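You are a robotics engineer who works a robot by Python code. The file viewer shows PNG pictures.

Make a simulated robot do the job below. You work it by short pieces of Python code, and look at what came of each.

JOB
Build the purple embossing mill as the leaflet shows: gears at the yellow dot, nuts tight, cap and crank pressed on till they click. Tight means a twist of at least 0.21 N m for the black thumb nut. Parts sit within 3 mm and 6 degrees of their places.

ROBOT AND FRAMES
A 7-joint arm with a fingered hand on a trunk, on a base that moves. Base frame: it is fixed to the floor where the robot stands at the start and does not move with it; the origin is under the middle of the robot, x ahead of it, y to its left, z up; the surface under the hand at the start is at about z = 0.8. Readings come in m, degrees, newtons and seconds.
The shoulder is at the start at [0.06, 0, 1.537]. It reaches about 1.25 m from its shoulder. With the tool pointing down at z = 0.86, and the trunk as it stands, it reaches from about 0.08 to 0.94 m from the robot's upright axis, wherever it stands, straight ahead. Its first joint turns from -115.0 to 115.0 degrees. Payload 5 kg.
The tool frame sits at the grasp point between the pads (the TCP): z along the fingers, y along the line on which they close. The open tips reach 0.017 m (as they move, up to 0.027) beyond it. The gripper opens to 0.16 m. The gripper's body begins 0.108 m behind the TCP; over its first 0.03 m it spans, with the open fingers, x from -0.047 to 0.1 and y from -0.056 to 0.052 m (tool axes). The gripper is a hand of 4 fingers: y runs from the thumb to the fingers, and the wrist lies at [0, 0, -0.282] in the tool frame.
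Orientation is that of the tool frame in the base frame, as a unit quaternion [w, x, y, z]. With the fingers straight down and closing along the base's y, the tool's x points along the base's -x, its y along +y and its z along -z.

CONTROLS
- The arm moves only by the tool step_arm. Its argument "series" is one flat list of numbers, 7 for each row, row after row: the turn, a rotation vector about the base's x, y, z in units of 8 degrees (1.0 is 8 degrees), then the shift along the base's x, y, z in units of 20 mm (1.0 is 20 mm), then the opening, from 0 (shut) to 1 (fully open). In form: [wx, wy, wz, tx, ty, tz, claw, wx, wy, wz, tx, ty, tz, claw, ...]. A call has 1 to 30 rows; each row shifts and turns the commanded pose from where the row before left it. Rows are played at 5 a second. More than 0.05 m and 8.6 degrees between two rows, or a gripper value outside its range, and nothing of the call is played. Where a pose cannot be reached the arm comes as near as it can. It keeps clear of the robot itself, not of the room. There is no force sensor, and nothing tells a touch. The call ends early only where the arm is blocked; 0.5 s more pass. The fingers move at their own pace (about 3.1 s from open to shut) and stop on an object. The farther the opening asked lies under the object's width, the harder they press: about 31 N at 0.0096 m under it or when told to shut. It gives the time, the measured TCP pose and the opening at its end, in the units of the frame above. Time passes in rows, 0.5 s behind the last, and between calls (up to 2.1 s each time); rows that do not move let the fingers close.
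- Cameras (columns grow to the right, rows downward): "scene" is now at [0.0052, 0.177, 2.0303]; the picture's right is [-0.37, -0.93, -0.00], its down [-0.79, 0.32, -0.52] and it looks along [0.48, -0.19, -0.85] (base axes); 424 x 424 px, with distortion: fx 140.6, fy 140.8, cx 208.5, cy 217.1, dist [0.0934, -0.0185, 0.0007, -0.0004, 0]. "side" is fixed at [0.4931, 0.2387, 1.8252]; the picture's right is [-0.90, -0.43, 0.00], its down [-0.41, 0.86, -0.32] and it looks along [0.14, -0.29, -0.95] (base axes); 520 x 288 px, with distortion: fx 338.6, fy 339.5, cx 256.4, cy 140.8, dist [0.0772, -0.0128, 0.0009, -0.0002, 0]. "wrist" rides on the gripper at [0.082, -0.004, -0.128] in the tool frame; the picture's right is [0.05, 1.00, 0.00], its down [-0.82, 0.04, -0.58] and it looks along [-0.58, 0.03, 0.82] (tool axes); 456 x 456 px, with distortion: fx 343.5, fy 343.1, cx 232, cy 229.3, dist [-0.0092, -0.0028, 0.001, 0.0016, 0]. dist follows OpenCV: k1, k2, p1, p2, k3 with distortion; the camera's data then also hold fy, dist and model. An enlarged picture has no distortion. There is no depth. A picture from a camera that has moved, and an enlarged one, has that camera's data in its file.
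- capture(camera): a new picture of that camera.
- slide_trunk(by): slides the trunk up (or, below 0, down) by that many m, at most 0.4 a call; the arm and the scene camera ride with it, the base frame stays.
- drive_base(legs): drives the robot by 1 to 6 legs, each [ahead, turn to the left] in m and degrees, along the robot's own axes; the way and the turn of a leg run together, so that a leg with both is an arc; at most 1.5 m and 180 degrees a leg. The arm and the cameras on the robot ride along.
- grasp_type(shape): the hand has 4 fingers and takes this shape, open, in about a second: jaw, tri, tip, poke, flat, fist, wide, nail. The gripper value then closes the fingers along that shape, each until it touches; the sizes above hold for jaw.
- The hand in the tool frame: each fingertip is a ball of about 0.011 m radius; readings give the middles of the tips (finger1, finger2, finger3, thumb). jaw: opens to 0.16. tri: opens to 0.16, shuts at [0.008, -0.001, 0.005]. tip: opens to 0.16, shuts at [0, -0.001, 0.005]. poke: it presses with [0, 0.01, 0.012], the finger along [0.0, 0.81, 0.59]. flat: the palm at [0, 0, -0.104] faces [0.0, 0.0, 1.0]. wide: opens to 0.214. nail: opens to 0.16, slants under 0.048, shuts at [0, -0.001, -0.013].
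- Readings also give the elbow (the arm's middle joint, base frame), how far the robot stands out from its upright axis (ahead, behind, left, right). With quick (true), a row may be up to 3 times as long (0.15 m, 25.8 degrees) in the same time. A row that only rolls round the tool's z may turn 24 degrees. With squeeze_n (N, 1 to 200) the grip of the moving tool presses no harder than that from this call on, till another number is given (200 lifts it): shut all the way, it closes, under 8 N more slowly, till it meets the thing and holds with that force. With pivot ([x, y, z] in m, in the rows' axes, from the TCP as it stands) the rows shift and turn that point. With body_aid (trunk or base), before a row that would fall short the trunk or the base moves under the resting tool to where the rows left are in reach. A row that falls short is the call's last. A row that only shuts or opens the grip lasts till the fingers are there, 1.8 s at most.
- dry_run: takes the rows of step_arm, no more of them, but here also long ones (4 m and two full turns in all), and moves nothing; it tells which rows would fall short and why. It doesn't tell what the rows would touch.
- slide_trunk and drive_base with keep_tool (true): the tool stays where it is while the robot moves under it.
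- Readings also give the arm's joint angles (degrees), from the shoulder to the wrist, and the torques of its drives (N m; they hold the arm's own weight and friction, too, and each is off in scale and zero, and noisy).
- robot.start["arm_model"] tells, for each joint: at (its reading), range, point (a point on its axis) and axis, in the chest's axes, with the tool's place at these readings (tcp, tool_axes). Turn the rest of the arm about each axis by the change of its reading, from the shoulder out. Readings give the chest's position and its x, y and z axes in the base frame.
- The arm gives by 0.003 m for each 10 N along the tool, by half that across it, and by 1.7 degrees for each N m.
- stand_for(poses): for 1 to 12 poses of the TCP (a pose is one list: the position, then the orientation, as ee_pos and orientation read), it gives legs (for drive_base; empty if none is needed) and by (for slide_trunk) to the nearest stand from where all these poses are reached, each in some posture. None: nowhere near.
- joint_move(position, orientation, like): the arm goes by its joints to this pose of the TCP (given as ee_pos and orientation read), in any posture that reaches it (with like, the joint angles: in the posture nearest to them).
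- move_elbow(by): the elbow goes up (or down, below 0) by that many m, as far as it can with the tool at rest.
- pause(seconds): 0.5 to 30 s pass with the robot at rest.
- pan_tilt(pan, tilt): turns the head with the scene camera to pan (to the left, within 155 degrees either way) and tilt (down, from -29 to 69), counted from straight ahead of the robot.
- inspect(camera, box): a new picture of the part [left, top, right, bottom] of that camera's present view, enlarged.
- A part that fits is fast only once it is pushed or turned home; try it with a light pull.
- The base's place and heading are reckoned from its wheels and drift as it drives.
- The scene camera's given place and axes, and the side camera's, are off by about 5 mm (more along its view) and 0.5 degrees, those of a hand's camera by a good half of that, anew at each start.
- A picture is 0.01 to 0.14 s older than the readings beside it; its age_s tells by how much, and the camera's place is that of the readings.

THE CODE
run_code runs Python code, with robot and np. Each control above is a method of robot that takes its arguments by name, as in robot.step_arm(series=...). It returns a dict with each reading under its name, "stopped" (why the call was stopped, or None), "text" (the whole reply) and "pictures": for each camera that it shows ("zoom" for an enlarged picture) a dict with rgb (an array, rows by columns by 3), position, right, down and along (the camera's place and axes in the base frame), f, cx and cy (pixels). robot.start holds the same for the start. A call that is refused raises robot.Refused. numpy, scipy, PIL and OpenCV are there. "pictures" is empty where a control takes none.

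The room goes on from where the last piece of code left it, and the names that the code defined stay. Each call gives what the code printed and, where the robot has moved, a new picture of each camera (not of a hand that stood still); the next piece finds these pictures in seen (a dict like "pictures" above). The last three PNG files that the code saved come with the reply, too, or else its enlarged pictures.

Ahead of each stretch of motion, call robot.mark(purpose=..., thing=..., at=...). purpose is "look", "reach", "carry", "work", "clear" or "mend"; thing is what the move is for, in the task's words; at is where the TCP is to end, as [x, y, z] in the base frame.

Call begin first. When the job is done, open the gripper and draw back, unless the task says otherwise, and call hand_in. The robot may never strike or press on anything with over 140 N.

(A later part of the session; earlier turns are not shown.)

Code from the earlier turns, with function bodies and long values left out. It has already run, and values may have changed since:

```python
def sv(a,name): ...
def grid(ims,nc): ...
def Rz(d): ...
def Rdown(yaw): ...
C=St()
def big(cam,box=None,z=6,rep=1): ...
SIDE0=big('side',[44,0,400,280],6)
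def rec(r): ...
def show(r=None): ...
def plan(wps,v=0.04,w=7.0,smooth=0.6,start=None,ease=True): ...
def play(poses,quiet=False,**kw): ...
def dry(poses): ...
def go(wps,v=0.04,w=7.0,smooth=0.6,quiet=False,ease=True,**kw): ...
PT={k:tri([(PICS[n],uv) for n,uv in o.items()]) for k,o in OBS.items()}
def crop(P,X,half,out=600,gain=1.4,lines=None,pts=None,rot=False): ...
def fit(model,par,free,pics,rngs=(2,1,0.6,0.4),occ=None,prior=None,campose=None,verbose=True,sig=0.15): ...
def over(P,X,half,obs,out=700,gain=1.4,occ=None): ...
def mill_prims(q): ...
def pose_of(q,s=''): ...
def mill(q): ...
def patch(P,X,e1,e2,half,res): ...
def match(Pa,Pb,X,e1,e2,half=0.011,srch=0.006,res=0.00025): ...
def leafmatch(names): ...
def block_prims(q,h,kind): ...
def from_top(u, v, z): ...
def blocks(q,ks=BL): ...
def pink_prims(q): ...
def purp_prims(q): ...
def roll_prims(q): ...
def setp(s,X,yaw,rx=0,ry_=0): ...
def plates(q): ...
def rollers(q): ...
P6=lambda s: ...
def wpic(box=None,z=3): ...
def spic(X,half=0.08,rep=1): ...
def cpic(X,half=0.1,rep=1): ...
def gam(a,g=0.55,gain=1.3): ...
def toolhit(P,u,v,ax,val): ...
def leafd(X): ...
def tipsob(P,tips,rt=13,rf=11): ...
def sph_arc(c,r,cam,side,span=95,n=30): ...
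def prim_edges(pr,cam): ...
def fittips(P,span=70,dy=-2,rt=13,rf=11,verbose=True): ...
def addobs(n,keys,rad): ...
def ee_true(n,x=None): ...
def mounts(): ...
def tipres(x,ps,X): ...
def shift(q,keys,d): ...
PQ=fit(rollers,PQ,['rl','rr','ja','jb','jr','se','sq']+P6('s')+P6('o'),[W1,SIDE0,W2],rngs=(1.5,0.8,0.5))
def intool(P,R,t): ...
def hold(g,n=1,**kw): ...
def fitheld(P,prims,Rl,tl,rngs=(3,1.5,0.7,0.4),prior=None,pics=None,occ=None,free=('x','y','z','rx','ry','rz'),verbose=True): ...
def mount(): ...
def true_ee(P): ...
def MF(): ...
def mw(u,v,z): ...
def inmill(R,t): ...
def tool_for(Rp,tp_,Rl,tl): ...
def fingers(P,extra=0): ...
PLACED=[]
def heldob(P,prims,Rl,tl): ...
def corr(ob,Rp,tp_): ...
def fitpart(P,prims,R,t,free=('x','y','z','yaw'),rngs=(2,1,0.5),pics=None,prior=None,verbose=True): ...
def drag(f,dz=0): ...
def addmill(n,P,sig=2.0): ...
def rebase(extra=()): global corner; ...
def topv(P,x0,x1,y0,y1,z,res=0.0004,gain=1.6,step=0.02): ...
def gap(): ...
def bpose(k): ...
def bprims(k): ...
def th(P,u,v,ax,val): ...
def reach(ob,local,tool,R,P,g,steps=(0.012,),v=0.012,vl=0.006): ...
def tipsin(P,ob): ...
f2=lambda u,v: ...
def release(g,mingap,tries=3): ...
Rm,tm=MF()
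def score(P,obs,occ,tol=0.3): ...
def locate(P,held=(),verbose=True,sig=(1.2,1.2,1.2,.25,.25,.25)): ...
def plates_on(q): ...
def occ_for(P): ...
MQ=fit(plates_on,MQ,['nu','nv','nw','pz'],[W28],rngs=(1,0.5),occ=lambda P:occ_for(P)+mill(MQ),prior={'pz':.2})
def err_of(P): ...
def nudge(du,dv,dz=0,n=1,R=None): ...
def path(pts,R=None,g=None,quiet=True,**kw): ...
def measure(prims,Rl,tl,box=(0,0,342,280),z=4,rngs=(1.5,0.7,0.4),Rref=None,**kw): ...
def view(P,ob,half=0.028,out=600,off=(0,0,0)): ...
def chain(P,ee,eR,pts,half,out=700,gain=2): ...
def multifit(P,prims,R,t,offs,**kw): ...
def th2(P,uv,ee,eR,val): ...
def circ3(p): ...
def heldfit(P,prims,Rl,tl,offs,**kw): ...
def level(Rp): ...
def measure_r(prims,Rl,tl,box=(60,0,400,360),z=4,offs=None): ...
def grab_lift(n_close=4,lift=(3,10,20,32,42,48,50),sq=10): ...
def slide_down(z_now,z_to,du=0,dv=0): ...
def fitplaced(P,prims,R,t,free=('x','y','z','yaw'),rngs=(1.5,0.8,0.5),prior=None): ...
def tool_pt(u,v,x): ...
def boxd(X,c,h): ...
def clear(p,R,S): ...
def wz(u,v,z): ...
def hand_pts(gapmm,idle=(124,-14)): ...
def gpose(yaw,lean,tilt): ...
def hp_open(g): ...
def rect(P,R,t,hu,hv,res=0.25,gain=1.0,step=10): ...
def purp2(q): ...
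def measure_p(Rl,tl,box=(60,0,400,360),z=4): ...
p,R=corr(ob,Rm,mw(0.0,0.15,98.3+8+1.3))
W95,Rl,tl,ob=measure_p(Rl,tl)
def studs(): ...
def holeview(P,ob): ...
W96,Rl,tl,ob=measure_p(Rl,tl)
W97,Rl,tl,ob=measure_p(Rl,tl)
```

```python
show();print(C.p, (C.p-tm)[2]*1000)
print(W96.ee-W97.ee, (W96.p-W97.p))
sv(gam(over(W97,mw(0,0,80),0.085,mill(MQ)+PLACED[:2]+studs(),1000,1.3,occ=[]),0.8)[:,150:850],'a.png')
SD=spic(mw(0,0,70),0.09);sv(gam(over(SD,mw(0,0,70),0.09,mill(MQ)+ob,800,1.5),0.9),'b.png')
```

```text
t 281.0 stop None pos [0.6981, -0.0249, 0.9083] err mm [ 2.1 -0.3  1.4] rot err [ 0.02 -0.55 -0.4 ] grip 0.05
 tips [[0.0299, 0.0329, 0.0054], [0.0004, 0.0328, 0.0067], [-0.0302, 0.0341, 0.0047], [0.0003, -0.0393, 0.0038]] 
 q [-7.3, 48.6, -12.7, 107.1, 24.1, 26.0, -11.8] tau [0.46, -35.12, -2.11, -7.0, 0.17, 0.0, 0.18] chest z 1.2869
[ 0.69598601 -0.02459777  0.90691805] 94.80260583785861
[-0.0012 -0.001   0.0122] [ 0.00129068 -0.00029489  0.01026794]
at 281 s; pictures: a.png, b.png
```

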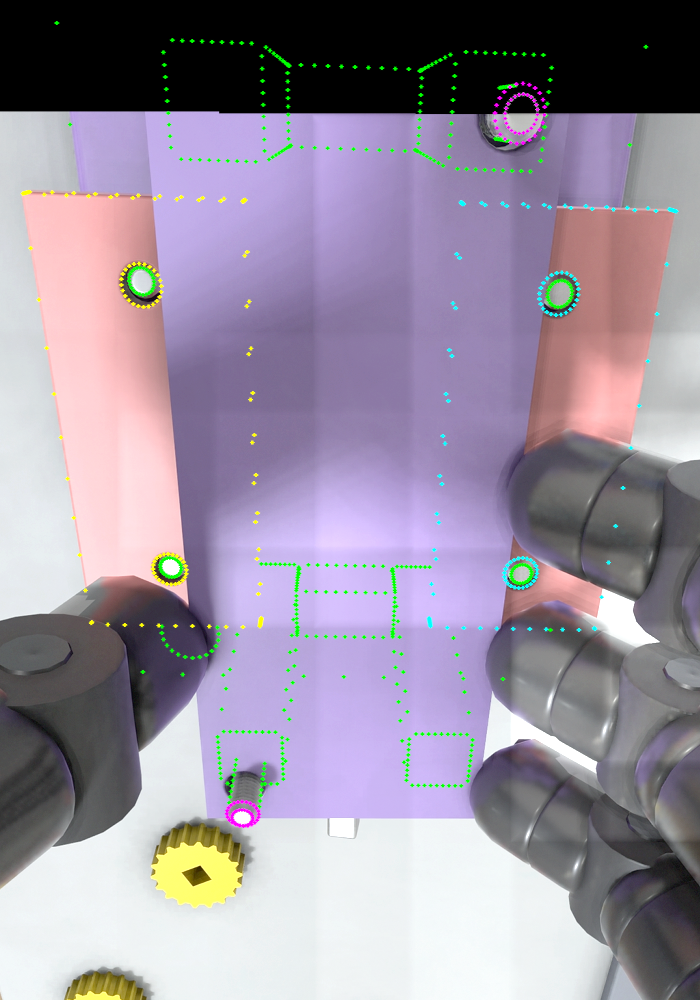

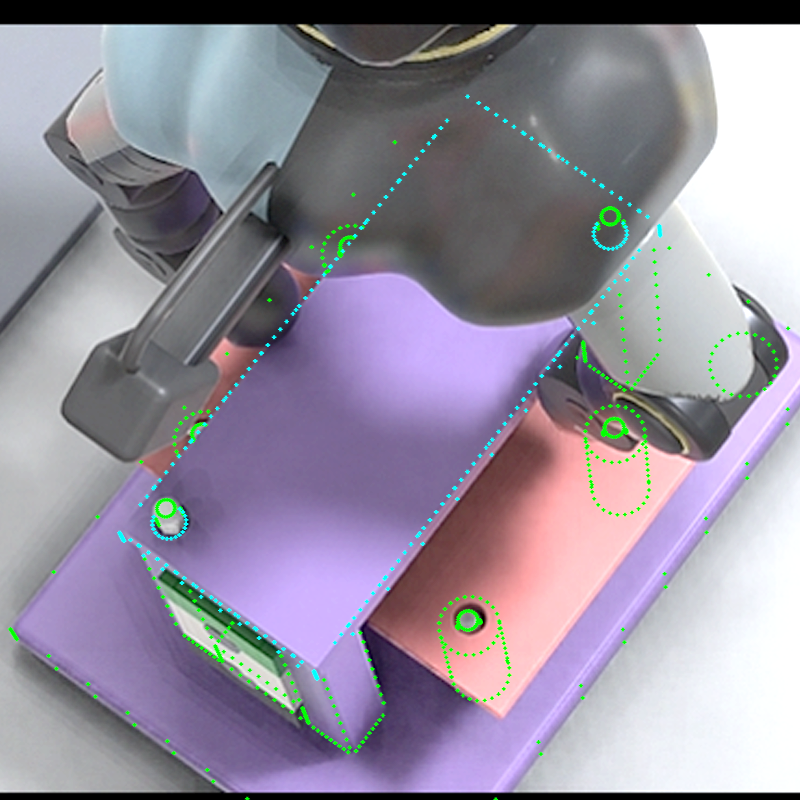

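```python
robot.mark(purpose='clear',thing='purple top plate',at=[float(x) for x in C.p+[0,0,0.04]])
release(0.39,57)
go([(C.p+[0,0,0.012],None,0.42,0.008),(C.p+Rm@[-0.022,0,0.04],None,0.6,0.015)])
W98=wpic([40,0,420,340],4);locate(W98,[(Rm,mw(0,0,88),purp_prims(PQ))])
res=[]
for z in(87,88.5,90):
    o=fitpart(W98,purp2(PQ),Rm,mw(0,0,z),free=('x','y','z','yaw','rx','ry'),rngs=(1.5,0.8,0.5),verbose=False);res.append((score(W98,o,fingers(W98,1)),o));print(res[-1][0],inmill(*o[0][:2]))
res.sort(key=lambda a:-a[0]);ob=res[0][1]
sv(view(W98,ob,0.085,1000)[:,150:850],'a.png')
sv(holeview(W98,ob),'b.png')
```

```text
t 284.1 stop None pos [0.7008, -0.0024, 0.946] err mm [ 1.1  0.5 -0.9] rot err [ 0.05 -0.23 -0.33] grip 0.0939
 tips [[0.0298, 0.0576, 0.0064], [-0.0002, 0.058, 0.0054], [-0.0294, 0.0576, 0.0072], [-0.001, -0.0592, 0.0042]] 
 q [-11.4, 45.7, -15.5, 107.3, 24.5, 29.6, -10.0] tau [1.34, -38.05, -2.89, -9.87, 0.03, 0.06, 0.17] chest z 1.2885
locate scores [398, 390, 341] TCP-read [-0.21 -0.17 -0.58] rot [0.07 0.1  0.09]
196.68798623300734 (array([-0.36703303, -0.382998  , 88.95295198]), array([ 0.2527942 ,  0.22533327, -0.30109589]))
199.4395946318151 (array([ 0.17858001, -0.39657876, 88.77821431]), array([ 0.2344649 ,  0.66394065, -0.31818433]))
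199.50859446173433 (array([ 0.1772018 , -0.39882985, 88.78936382]), array([ 0.2596021 ,  0.67806123, -0.31917253]))
at 284 s; pictures: scene, wrist, side, a.png, b.png
```

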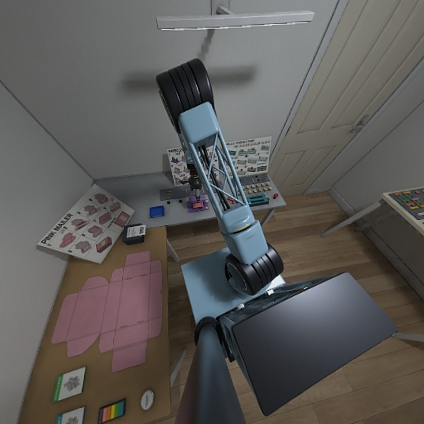

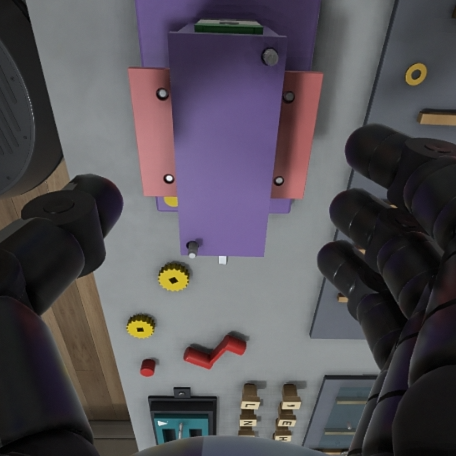

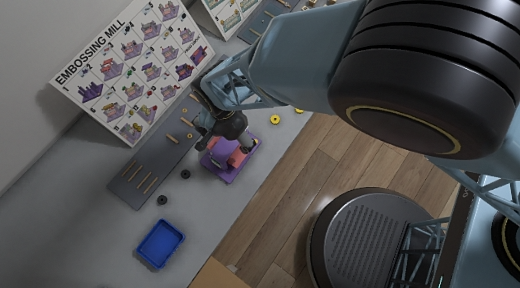

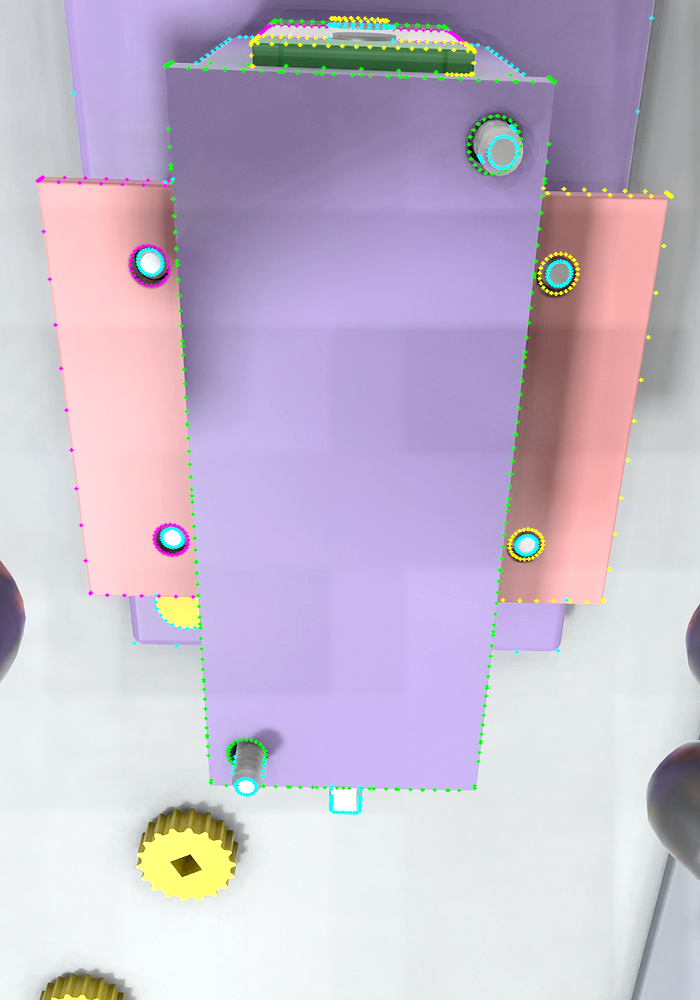

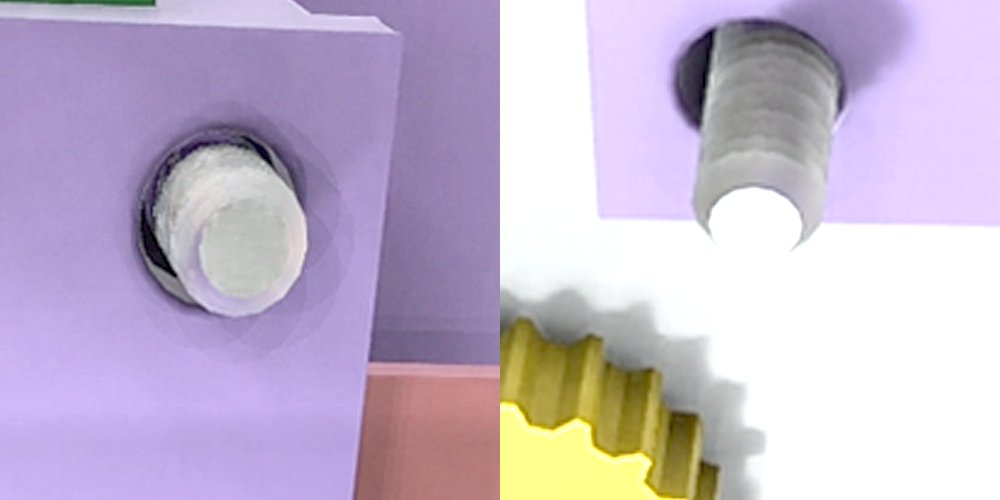

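```python
PURP=[Rm@Rz(-0.3),mw(0,-0.4,88.2)];PLACED.append((*PURP,purp2(PQ)))
SD=big('side',[90,20,330,230],4) if False else spic([0.84,0.03,0.81],0.24)
print(SD.rgb.shape)
c=mw(0,130,0);c[2]=0.808
sv(rect(SIDE0,Rm,c,260,150,0.45,1.6,20),'a.png')
for k in('wash1','wash2','nut1','nut2'):
    print(k,PT[k],np.round(Rm.T@(np.array(PT[k])-tm)*1000,1))
W99=wpic([330,0,456,340],4);W99.p,W99.R=W98.p,W98.R
sv(rect(W99,Rm,c,130,90,0.25,1.6,10),'b.png')
```

```text
(940, 935, 3)
wash1 [0.84173092 0.01099131 0.80900324] [-34.9 137.4  -3. ]
wash2 [ 0.89949302 -0.05794472  0.80905298] [ 23.3 206.   -2.9]
nut1 [0.79191315 0.12360497 0.81234806] [-137.4   69.2    0.3]
nut2 [0.81486698 0.2212672  0.81216893] [-237.6   75.3    0.1]
at 284 s; pictures: a.png, b.png
```

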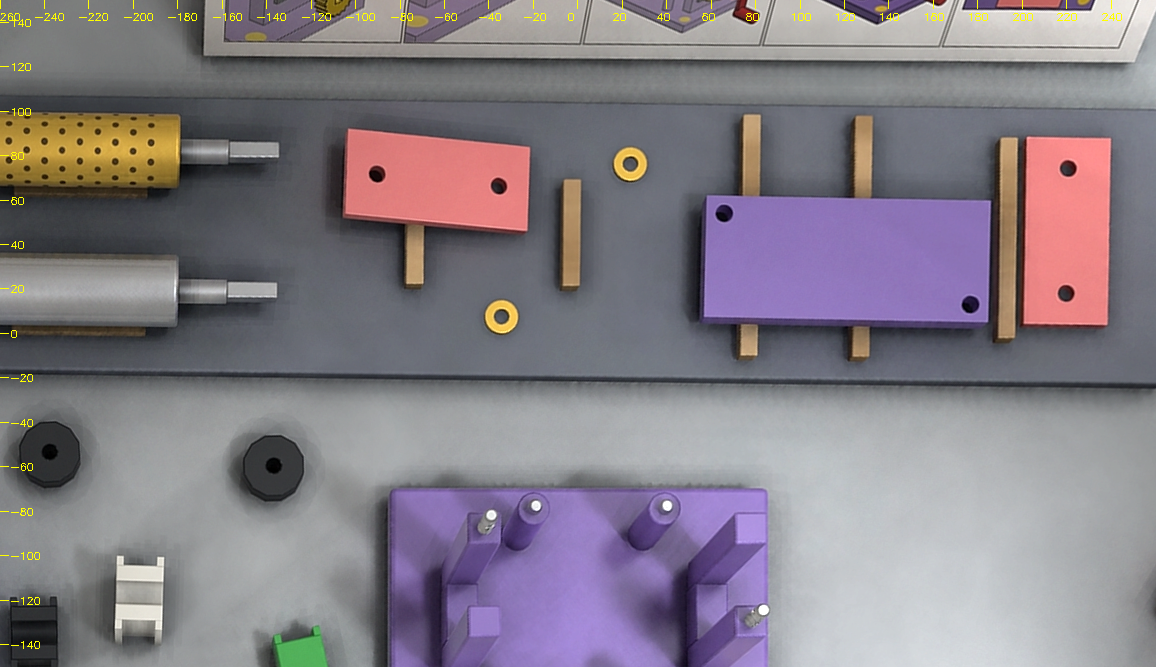

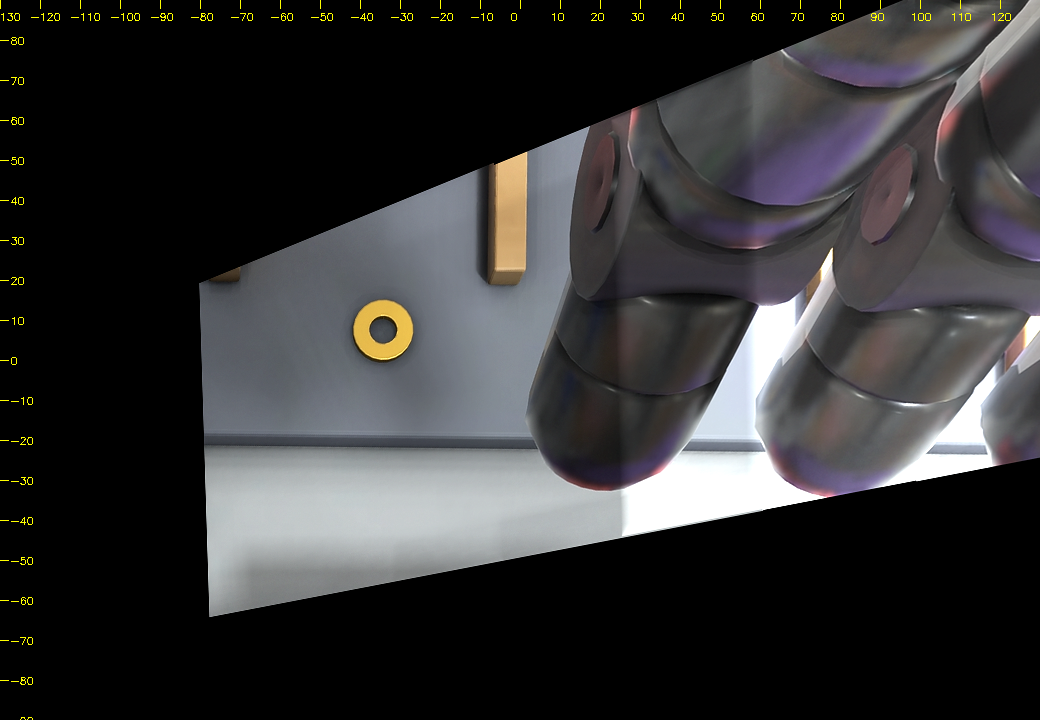

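```python
L=[]
for i in range(1,30):
    P=globals().get('W%d'%i)
    if P is not None and hasattr(P,'rd') and P.rd.get('shape')=='nail':
        L.append(i);print(i,np.round(P.ee,4),P.rd['grip_width'],[P.rd['fingertips'][j] for j in(1,3,0)],P.rgb.shape)
```

```text
1 [ 0.6581 -0.1022  1.0489] 0.1271 [[-0.0003, 0.0749, 0.0069], [-0.0003, -0.0762, 0.004], [0.0306, 0.1155, -0.0062]] (2232, 2026, 3)
2 [0.9093 0.0509 0.8607] 0.0486 [[-0.0004, 0.0344, -0.0108], [0.0002, -0.0371, -0.0139], [0.0307, 0.1243, -0.0142]] (1156, 1386, 3)
3 [0.9111 0.0582 0.8103] 0.0425 [[-0.0004, 0.0331, -0.0113], [-0.0002, -0.0337, -0.0145], [0.0301, 0.1203, -0.0112]] (730, 1380, 3)
4 [0.8936 0.0579 0.8583] 0.033 [[0.0003, 0.0268, -0.012], [-0.0008, -0.0293, -0.0145], [0.03, 0.0947, 0.0035]] (908, 849, 3)
5 [0.8936 0.0579 0.8583] 0.033 [[0.0003, 0.0268, -0.012], [-0.0008, -0.0293, -0.0145], [0.03, 0.0947, 0.0035]] (908, 849, 3)
6 [0.7397 0.0189 0.9213] 0.0325 [[-0.0009, 0.026, -0.0121], [0.0003, -0.0291, -0.0144], [0.03, 0.0947, 0.0035]] (1000, 1032, 3)
7 [0.7419 0.0187 0.8543] 0.0325 [[-0.0009, 0.026, -0.0121], [0.0003, -0.0291, -0.0144], [0.03, 0.0947, 0.0035]] (1000, 1032, 3)
8 [0.7401 0.0181 0.8442] 0.0325 [[-0.0009, 0.026, -0.0121], [0.0003, -0.0291, -0.0144], [0.03, 0.0947, 0.0035]] (1000, 1032, 3)
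9 [ 0.8341 -0.2489  0.8466] 0.0922 [[-0.0001, 0.0574, 0.0052], [-0.001, -0.0584, 0.0043], [0.0307, 0.1251, -0.0151]] (1156, 1386, 3)
10 [ 0.8359 -0.2469  0.8274] 0.0885 [[0.0008, 0.0544, 0.0062], [0.0005, -0.0578, 0.0047], [0.0307, 0.1251, -0.0151]] (608, 1378, 3)
11 [ 0.8349 -0.2471  0.8256] 0.0697 [[0.0005, 0.0391, 0.0026], [-0.0003, -0.0455, 0.0029], [0.0294, 0.1029, 0.0001]] (608, 1378, 3)
12 [ 0.8349 -0.2471  0.8256] 0.0697 [[0.0005, 0.0391, 0.0026], [-0.0003, -0.0455, 0.0029], [0.0294, 0.1029, 0.0001]] (543, 1504, 3)
13 [ 0.8226 -0.2546  0.8276] 0.0735 [[0.0003, 0.0475, 0.0065], [-0.0006, -0.0496, 0.0037], [0.0298, 0.1247, -0.0156]] (608, 1378, 3)
14 [ 0.831  -0.2596  0.8284] 0.0724 [[-0.0001, 0.0478, 0.0066], [-0.0006, -0.0496, 0.0037], [0.0298, 0.1247, -0.0156]] (608, 1378, 3)
15 [ 0.8302 -0.2587  0.8258] 0.0691 [[-0.0001, 0.0391, 0.004], [0.0007, -0.0431, 0.0019], [0.0304, 0.105, 0.0001]] (608, 1378, 3)
16 [ 0.8061 -0.2654  0.8246] 0.0653 [[-0.0002, 0.039, 0.0009], [0.0002, -0.0427, 0.0003], [0.0299, 0.1051, -0.0017]] (608, 1378, 3)
17 [ 0.7927 -0.2665  0.8303] 0.0951 [[-0.001, 0.056, 0.0066], [-0.0001, -0.0613, 0.0053], [0.0305, 0.1243, -0.0144]] (730, 1380, 3)
18 [ 0.8016 -0.2702  0.8205] 0.0945 [[-0.001, 0.056, 0.0066], [0.0005, -0.0583, 0.0037], [0.0305, 0.1243, -0.0144]] (608, 1378, 3)
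19 [ 0.7982 -0.2679  0.8495] 0.0768 [[-0.0001, 0.0508, 0.0058], [-0.0001, -0.0506, 0.0039], [0.0299, 0.0949, 0.0041]] (727, 1148, 3)
20 [0.658  0.0056 0.9058] 0.0959 [[-0.0001, 0.0517, 0.0061], [-0.0001, -0.0506, 0.0039], [0.0299, 0.0949, 0.0041]] (1214, 1153, 3)
21 [0.6593 0.005  0.8744] 0.0959 [[-0.0001, 0.0517, 0.0061], [-0.0001, -0.0506, 0.0039], [0.0299, 0.0949, 0.0041]] (1214, 1153, 3)
22 [0.6587 0.0048 0.8666] 0.0958 [[-0.0001, 0.0517, 0.0061], [-0.0001, -0.0506, 0.0039], [0.0299, 0.0949, 0.0041]] (1214, 1153, 3)
at 284 s; pictures: none, as the robot has not moved
```

```python
ZM=0.8064
w1=mw(-34.5,137.5,0);w1[2]=ZM
Rg=Rdown(-30)
robot.mark(purpose='reach',thing='first washer',at=[float(x) for x in w1+[0,0,0.002]])
rec(robot.grasp_type(shape='nail'));C.g=1
ps=plan([(np.array([0.76,0.01,0.95]),Rdown(-62),0.68),(w1+[-0.012,0,0.10],Rg,0.3),(w1+[0,0,0.05],Rg,0.17,0.014),(w1+[0,0,0.02],Rg,0.16,0.008)],v=0.02,w=6.5)
dry(ps);print([round(clear(p,R,hp_open(g))[0]) for p,R,g in ps]);print([round(g,2) for p,R,g in ps])
play(ps,squeeze_n=5)
W100=wpic([140,120,320,300],5)
WQ=dict(ro=7.4,ri=3.4,t=1.6)
def wash_prims(q=WQ): return [('circ',(0,0,q['t']),2,q['ro']),('circ',(0,0,q['t']),2,q['ri'])]
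ob=multifit(W100,wash_prims(),np.eye(3),w1,[(a,b,0) for a in(-2,0,2) for b in(-2,0,2)],rngs=(1.5,0.8,0.4),free=('x','y','z'),prior={'z':0.6});tipsin(W100,ob)
sv(gam(over(W100,ob[0][1]+[0,0,0.008],0.035,ob,900,1.3),0.8),'a.png')
```

```text
21 rows: every row is in reach
[66, 59, 47, 38, 33, 33, 38, 34, 40, 46, 46, 49, 48, 47, 47, 48, 47, 45, 43, 42, 41]
[0.97, 0.92, 0.87, 0.82, 0.77, 0.72, 0.66, 0.58, 0.51, 0.43, 0.36, 0.29, 0.26, 0.22, 0.19, 0.17, 0.17, 0.16, 0.16, 0.16, 0.16]
t 289.8 stop None pos [0.8429, 0.0094, 0.8264] err mm [ 1.1 -1.2  0. ] rot err [ 0.22 -0.06 -0.38] grip 0.0257
 tips [[0.0292, 0.1191, -0.0088], [0.0001, 0.0237, -0.0113], [-0.03, 0.1252, -0.0149], [0.0004, -0.0251, -0.0136]] 
 q [-1.2, 65.8, -0.9, 77.6, 1.7, 36.5, -60.2] tau [0.46, -47.35, 0.31, -10.94, 0.23, 0.01, 0.2] chest z 1.288
scores [47, 47, 47, 47, 47, 12, 12, 11, 10] shift [-0.11 -1.58  1.24]
tips in part frame [array([13.5, 19.6, 29.2]), array([-11.5, -22.4,  31.3])]
at 290 s; pictures: scene, wrist, side, a.png
```

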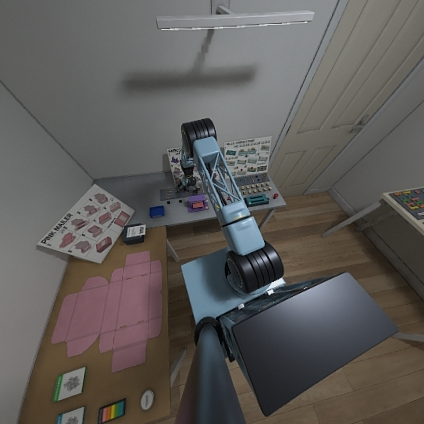

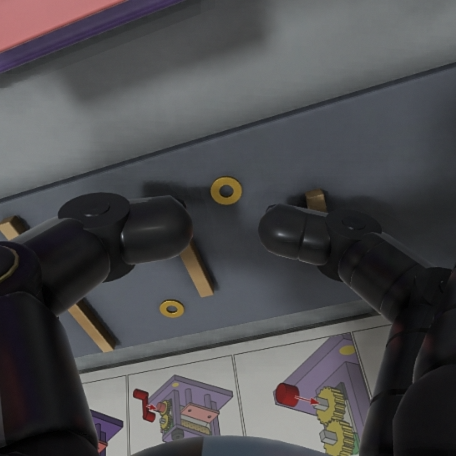

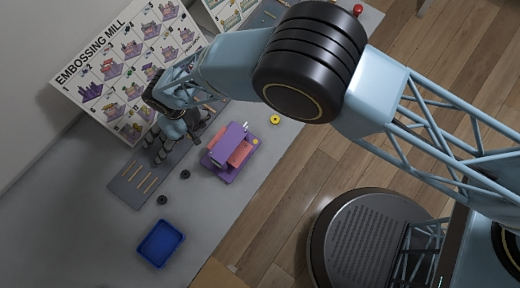

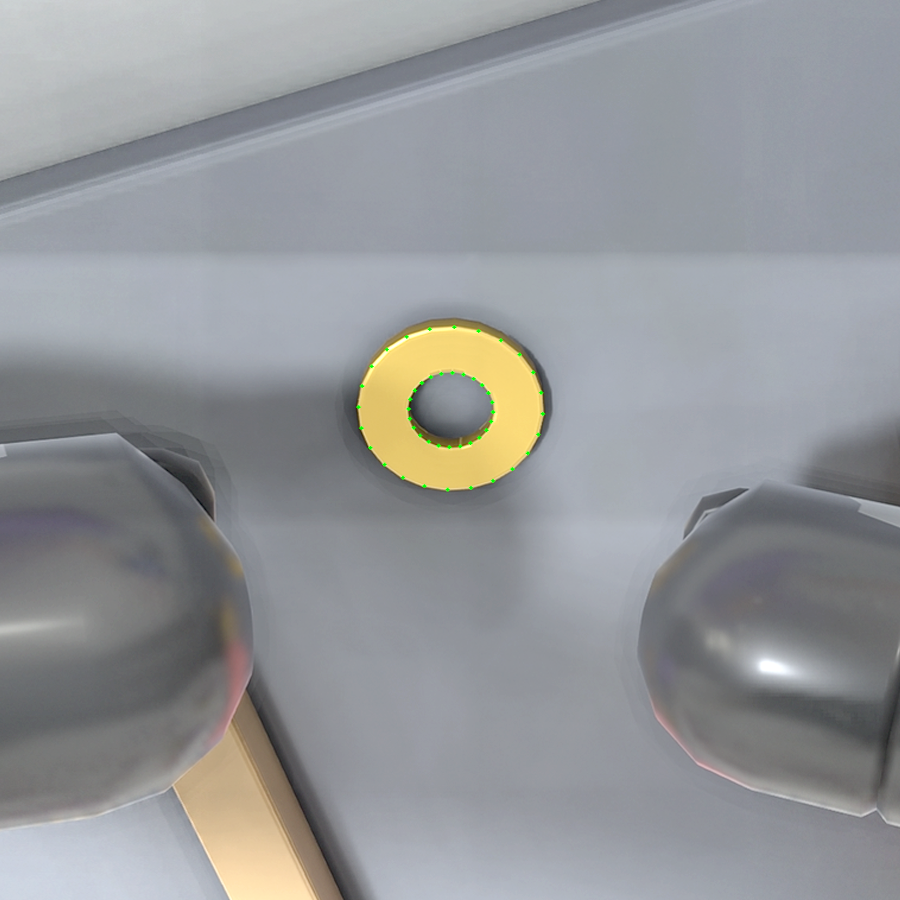

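```python
wpos=ob[0][1].copy()
# keep the washer on the mat: slide the estimate along the line of sight
d=wpos-W100.p;wpos=W100.p+d*((ZM+0.0006)-W100.p[2])/d[2];print(wpos)
Rg=gpose(-30,0,1.5)
reach([(np.eye(3),wpos)],[0,0,0],[0,-0.3,1.4],Rg,W100,0.13,steps=(0.005,),v=0.007,vl=0.003)
W101=wpic([140,140,320,320],5)
ob=multifit(W101,wash_prims(),np.eye(3),wpos,[(a,b,0) for a in(-1.5,0,1.5) for b in(-1.5,0,1.5)],rngs=(1.5,0.8,0.4),free=('x','y','z'),prior={'z':0.6})
eR,ee=true_ee(W101);print('washer in tool',eR.T@(ob[0][1]-ee)*1000)
sv(gam(over(W101,ob[0][1]+[0,0,0.004],0.03,ob,800,1.3),0.8),'a.png')
```

```text
[0.84200222 0.00883221 0.807     ]
t 291.2 stop None pos [0.8417, 0.0102, 0.8104] err mm [ 1.1 -1.3  1. ] rot err [ 0.    0.29 -0.27] grip 0.0211
 tips [[0.0304, 0.1249, -0.0151], [-0.0002, 0.0214, -0.0125], [-0.0296, 0.1232, -0.0145], [0.0001, -0.0247, -0.014]] 
 q [-0.2, 67.1, 0.2, 77.5, 2.0, 34.8, -61.1] tau [0.69, -47.05, 0.76, -11.72, 0.22, -0.24, 0.18] chest z 1.288
scores [48, 48, 48, 48, 48, 48, 48, 48, 13] shift [-0.17  1.05  1.04]
washer in tool [ 0.20123895 -0.21732232  0.85273208]
at 291 s; pictures: scene, wrist, side, a.png
```

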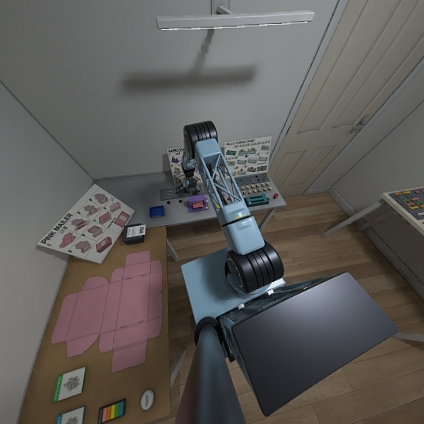

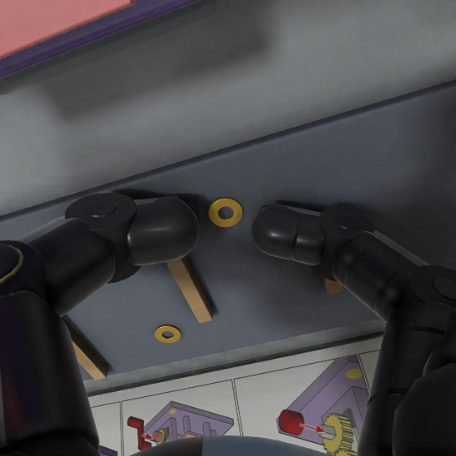

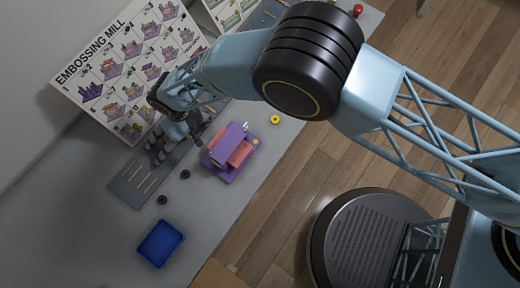

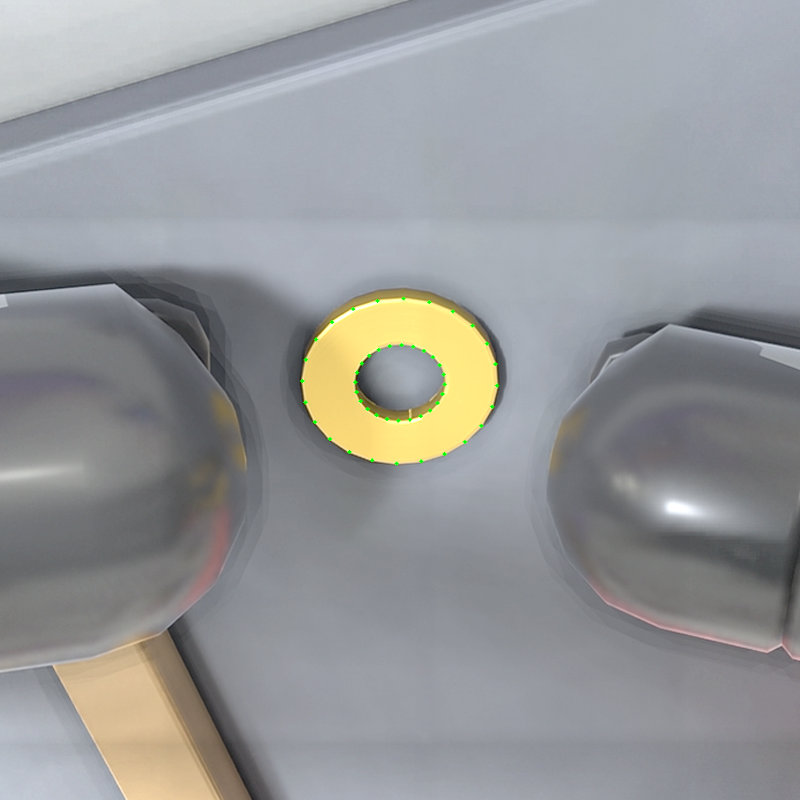

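```python
robot.mark(purpose='carry',thing='first washer',at=[float(x) for x in mw(-55,19,95)])
p0=C.p+[0,0,-0.0004]
play([(p0,C.R,0.12),(p0,C.R,0.0)]+[(p0+[0,0,h/1000],C.R,0.0) for h in(6,14,22,28)],squeeze_n=5)
W102=wpic([160,150,300,290],6)
sv(gam(crop(W102,true_ee(W102)[1],0.025,800,1.3),0.8),'a.png')
```

```text
t 294.0 stop None pos [0.8406, 0.0113, 0.8366] err mm [-0.  -0.2 -0.4] rot err [ 0.    0.29 -0.27] grip 0.0
 tips [[0.0309, 0.1, 0.0018], [-0.0001, 0.0053, -0.0133], [-0.0294, 0.1019, 0.0007], [0.0002, -0.0125, -0.0151]] 
 q [-0.1, 64.6, 0.3, 78.9, 1.8, 35.9, -60.9] tau [0.88, -46.24, 0.38, -11.6, 0.19, 0.0, 0.3] chest z 1.2873
at 294 s; pictures: scene, wrist, side, a.png
```

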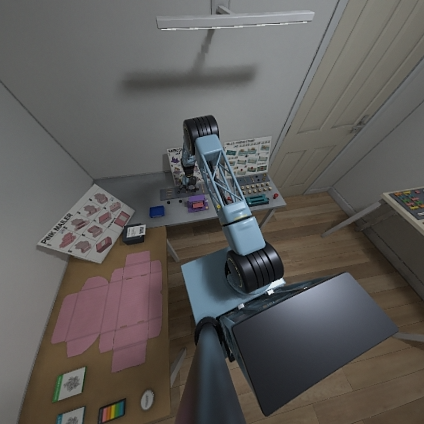

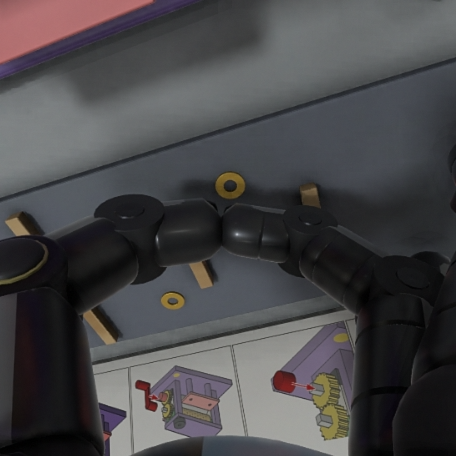

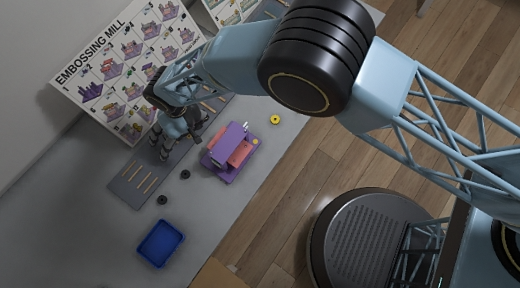

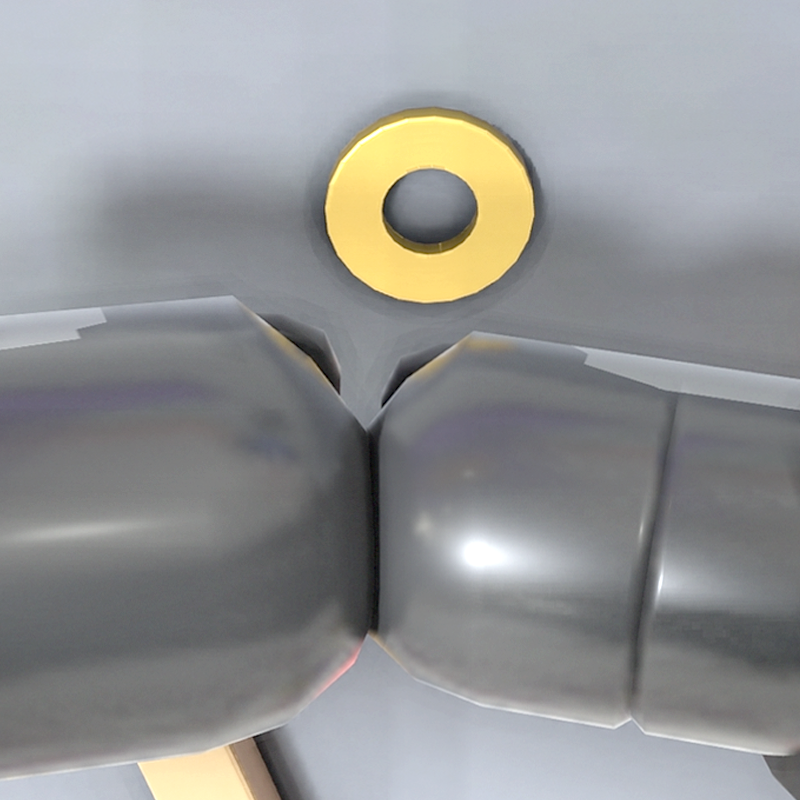

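```python
ob=multifit(W102,wash_prims(),np.eye(3),wpos,[(a,b,0) for a in(-1.5,0,1.5,3) for b in(-1.5,0,1.5,3)],rngs=(1.5,0.8,0.4),free=('x','y','z'),prior={'z':0.6})
wpos=ob[0][1].copy();d=wpos-W102.p;wpos=W102.p+d*((ZM+0.0012)-W102.p[2])/d[2];print(wpos)
robot.mark(purpose='mend',thing='first washer (pinch it again)',at=[float(x) for x in wpos])
Rg=gpose(-30,0,3.5)
eR,ee=true_ee(W102);p=wpos-Rg@np.array([0,-0.9,-0.6])/1000+(C.p-ee)
play([(C.p+[0,0,-0.002],C.R,0.13),(C.p+[0,0,-0.005],Rg,0.13),(p+[0,0,0.016],Rg,0.13),(p+[0,0,0.011],Rg,0.13),(p+[0,0,0.007],Rg,0.13)],quiet=True);print(gap())
if gap()<15: hold(0.13,1)
play([(p+[0,0,0.004],Rg,0.13),(p+[0,0,0.0015],Rg,0.13),(p,Rg,0.13),(p+[0,0,0.0001],Rg,0.105),(p,Rg,0.083),(p+[0,0,0.0001],Rg,0.06)])
W103=wpic([160,150,300,290],6)
sv(gam(crop(W103,true_ee(W103)[1],0.022,800,1.3),0.8),'a.png')
```

```text
scores [48, 48, 48, 48, 48, 47, 13, 13, 12, 12, 12, 12, 12, 12, 12, 8] shift [2.33 2.6  0.9 ]
[0.8444769  0.01137121 0.8076    ]
19.89999999999999
t 298.1 stop None pos [0.8428, 0.0141, 0.8079] err mm [ 0.1 -0.2 -1.2] rot err [ 0.09  0.09 -0.27] grip 0.0101
 tips [[0.0299, 0.1239, -0.0138], [0.0001, 0.0155, -0.0119], [-0.0297, 0.1188, -0.0101], [-0.0002, -0.0184, -0.0138]] 
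 q [1.3, 66.9, 1.9, 78.3, 2.3, 33.1, -62.1] tau [1.3, -48.19, 1.22, -11.56, 0.18, -0.08, 0.22] chest z 1.2874
at 298 s; pictures: scene, wrist, side, a.png
```

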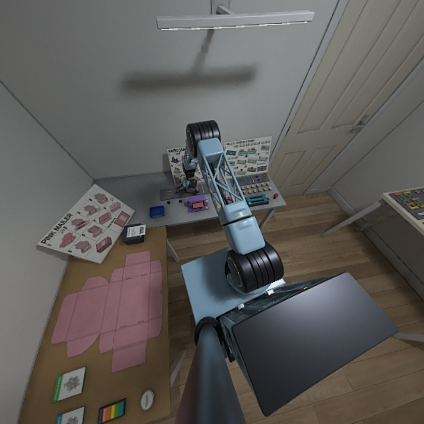

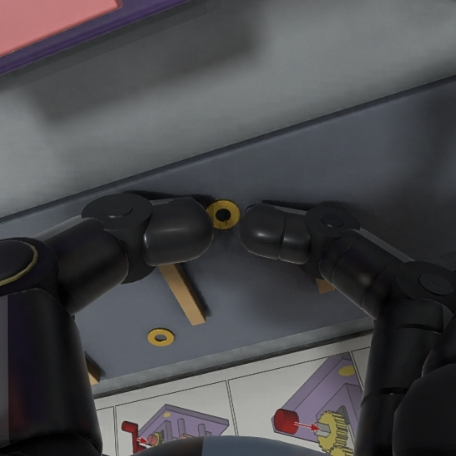

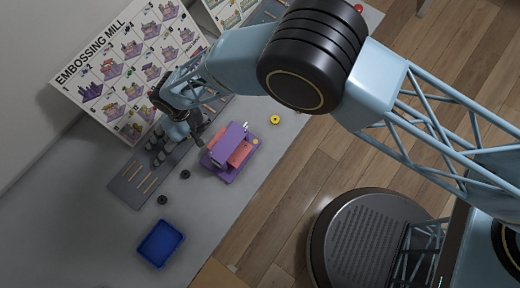

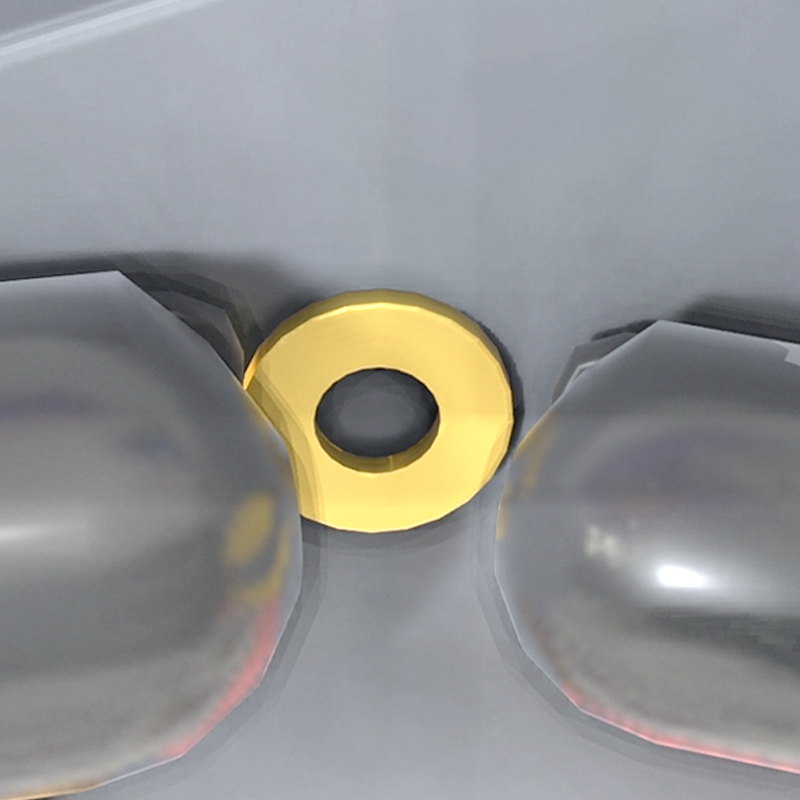

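```python
def washtool(P,ro=7.5):
    eR,ee=true_ee(P);q=dict(WQ);q['ro']=ro;q['ri']=ro*3.4/7.4
    o=multifit(P,wash_prims(q),np.eye(3),wpos,[(a,b,c) for a in(-1.5,0,1.5) for b in(-1.5,0,1.5) for c in(-1.5,)],rngs=(1.5,0.8,0.4),free=('x','y','z'))
    print('washer',np.round(o[0][1],4),'in tool',np.round(eR.T@(o[0][1]-ee)*1000,2));return o
o=washtool(W103)
play([(C.p+[0,0,-0.001],C.R,C.g),(C.p+[0,0,-0.002],C.R,C.g)])
W104=wpic([160,150,300,290],6);o=washtool(W104)
sv(gam(crop(W104,true_ee(W104)[1],0.022,800,1.3),0.8),'a.png')
```

```text
scores [36, 36, 36, 36, 36, 36, 36, 36, 36] shift [-0.52  0.32  0.29]
washer [0.844  0.0117 0.8079] in tool [-0.68 -1.33  0.46]
t 299.1 stop None pos [0.844, 0.0141, 0.8083] err mm [ 1.3 -0.2  1.2] rot err [ 0.09  0.09 -0.27] grip 0.0102
 tips [[0.03, 0.1248, -0.0153], [0.0001, 0.0155, -0.0119], [-0.0304, 0.1211, -0.0113], [-0.0009, -0.0172, -0.015]] 
 q [1.3, 67.0, 1.9, 78.2, 2.2, 33.1, -62.1] tau [0.49, -46.49, 0.24, -11.01, 0.19, -0.25, 0.18] chest z 1.2874
scores [36, 36, 36, 36, 36, 22, 19, 16, 12] shift [-0.14 -0.91  0.29]
washer [0.8443 0.0105 0.8079] in tool [-0.53 -1.04 -0.57]
at 299 s; pictures: scene, wrist, side, a.png
```

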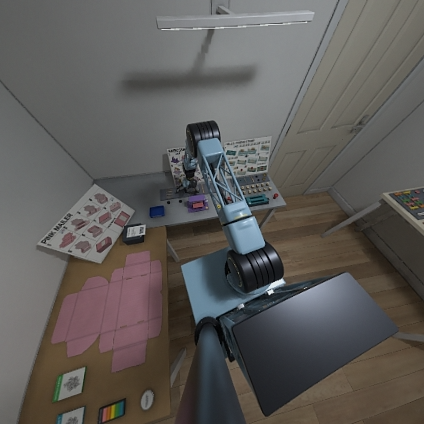

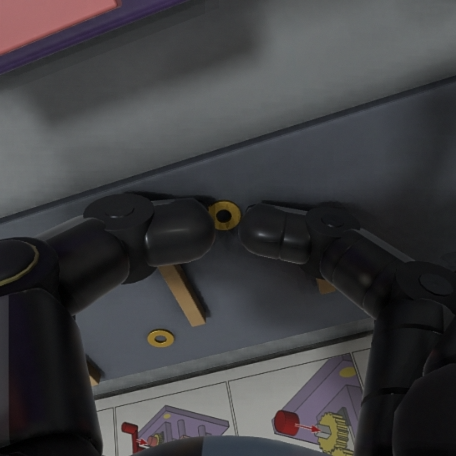

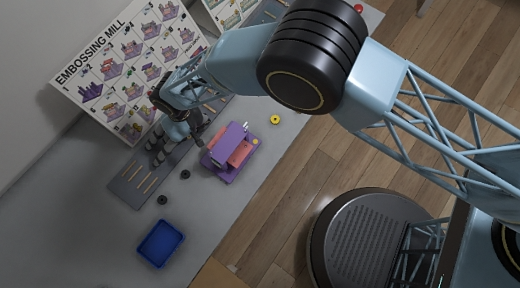

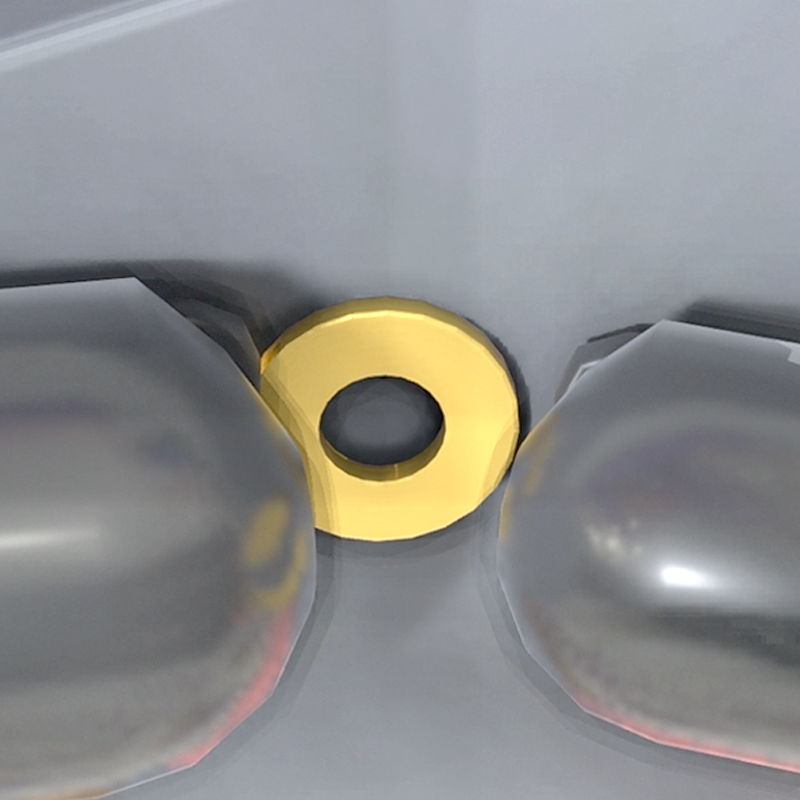

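```python
Rg=Rdown(-30)
p=C.p+C.R@[0,-0.0010,0];p[2]=0.8057
play([(C.p+[0,0,0.0015],C.R,0.13),(p+[0,0,0.003],Rg,0.13),(p+[0,0,0.0028],Rg,0.13),(p+[0,0,0.001],Rg,0.13),(p,Rg,0.13)])
W105=wpic([160,150,300,290],6);o=washtool(W105)
sv(gam(crop(W105,true_ee(W105)[1],0.022,800,1.3),0.8),'a.png')
```

```text
t 300.4 stop None pos [0.8438, 0.0126, 0.8088] err mm [ 1.6 -0.9  3.1] rot err [ 0.16 -0.28 -0.16] grip 0.0215
 tips [[0.03, 0.1248, -0.0153], [0.0001, 0.0204, -0.0124], [-0.0304, 0.1232, -0.0145], [0.0, -0.0239, -0.0142]] 
 q [-1.2, 67.5, -0.5, 76.7, 1.3, 35.5, -59.7] tau [0.16, -43.42, 0.44, -9.09, 0.16, 0.12, 0.09] chest z 1.2875
scores [48, 48, 48, 48, 48, 48, 13, 13, 12] shift [-1.92 -0.9   1.31]
washer [0.8426 0.0105 0.8089] in tool [ 0.05 -1.44  0.58]
at 300 s; pictures: scene, wrist, side, a.png
```

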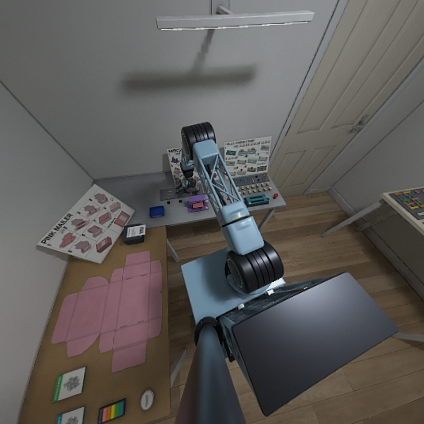

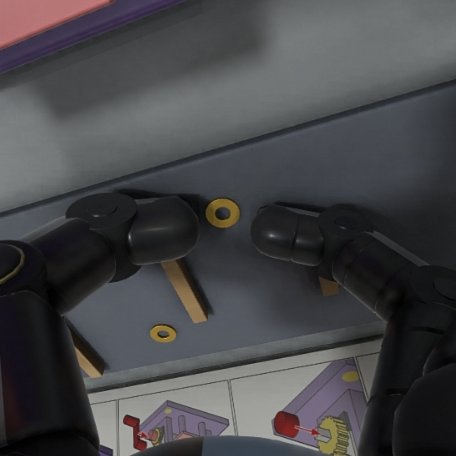

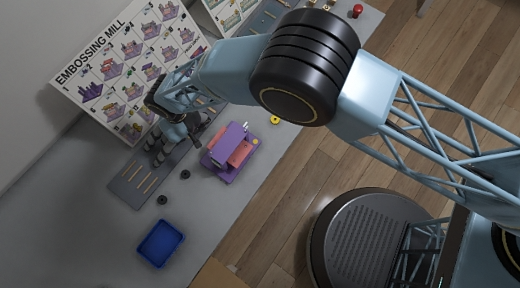

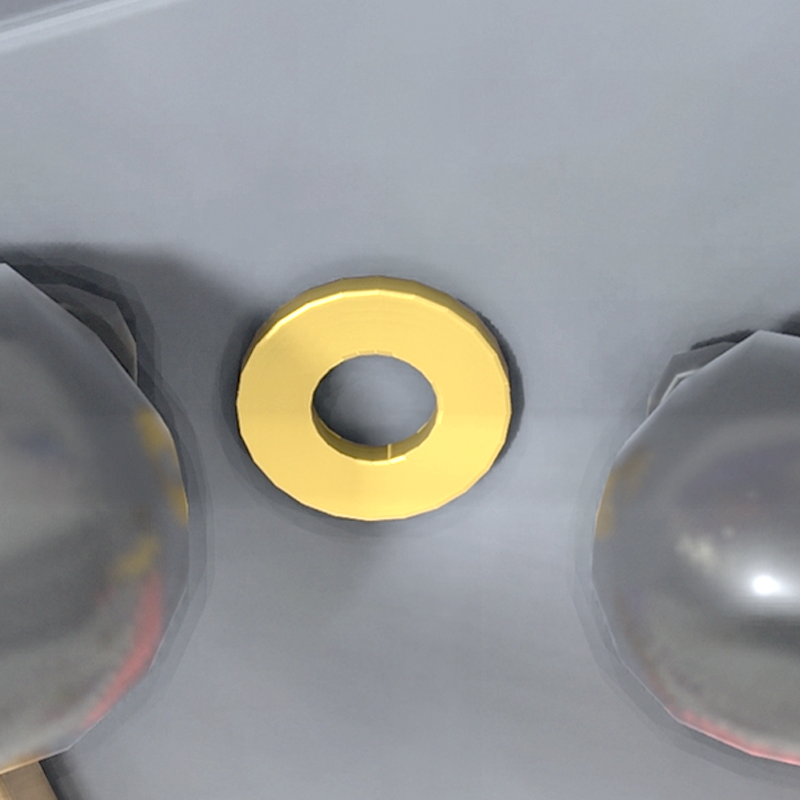

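```python
robot.mark(purpose='carry',thing='first washer',at=[float(x) for x in mw(-55,19,95)])
p0=C.p.copy()
play([(p0,C.R,0.0)]+[(p0+[0,0,h/1000],C.R,0.0) for h in(8,16,24,30)],squeeze_n=5)
W106=wpic([160,150,300,290],6)
sv(gam(crop(W106,true_ee(W106)[1],0.022,800,1.3),0.8),'a.png')
```

```text
t 302.5 stop None pos [0.8421, 0.0125, 0.834] err mm [-0.1 -1.  -1.7] rot err [ 0.03  0.11 -0.27] grip 0.0001
 tips [[0.0297, 0.1039, 0.0003], [0.0005, 0.0071, -0.0128], [-0.0302, 0.1058, -0.001], [-0.0009, -0.0126, -0.0147]] 
 q [-1.3, 65.0, -0.6, 78.0, 0.9, 36.9, -59.4] tau [0.66, -47.21, -0.56, -11.17, 0.07, 0.02, 0.23] chest z 1.2873
at 303 s; pictures: scene, wrist, side, a.png
```

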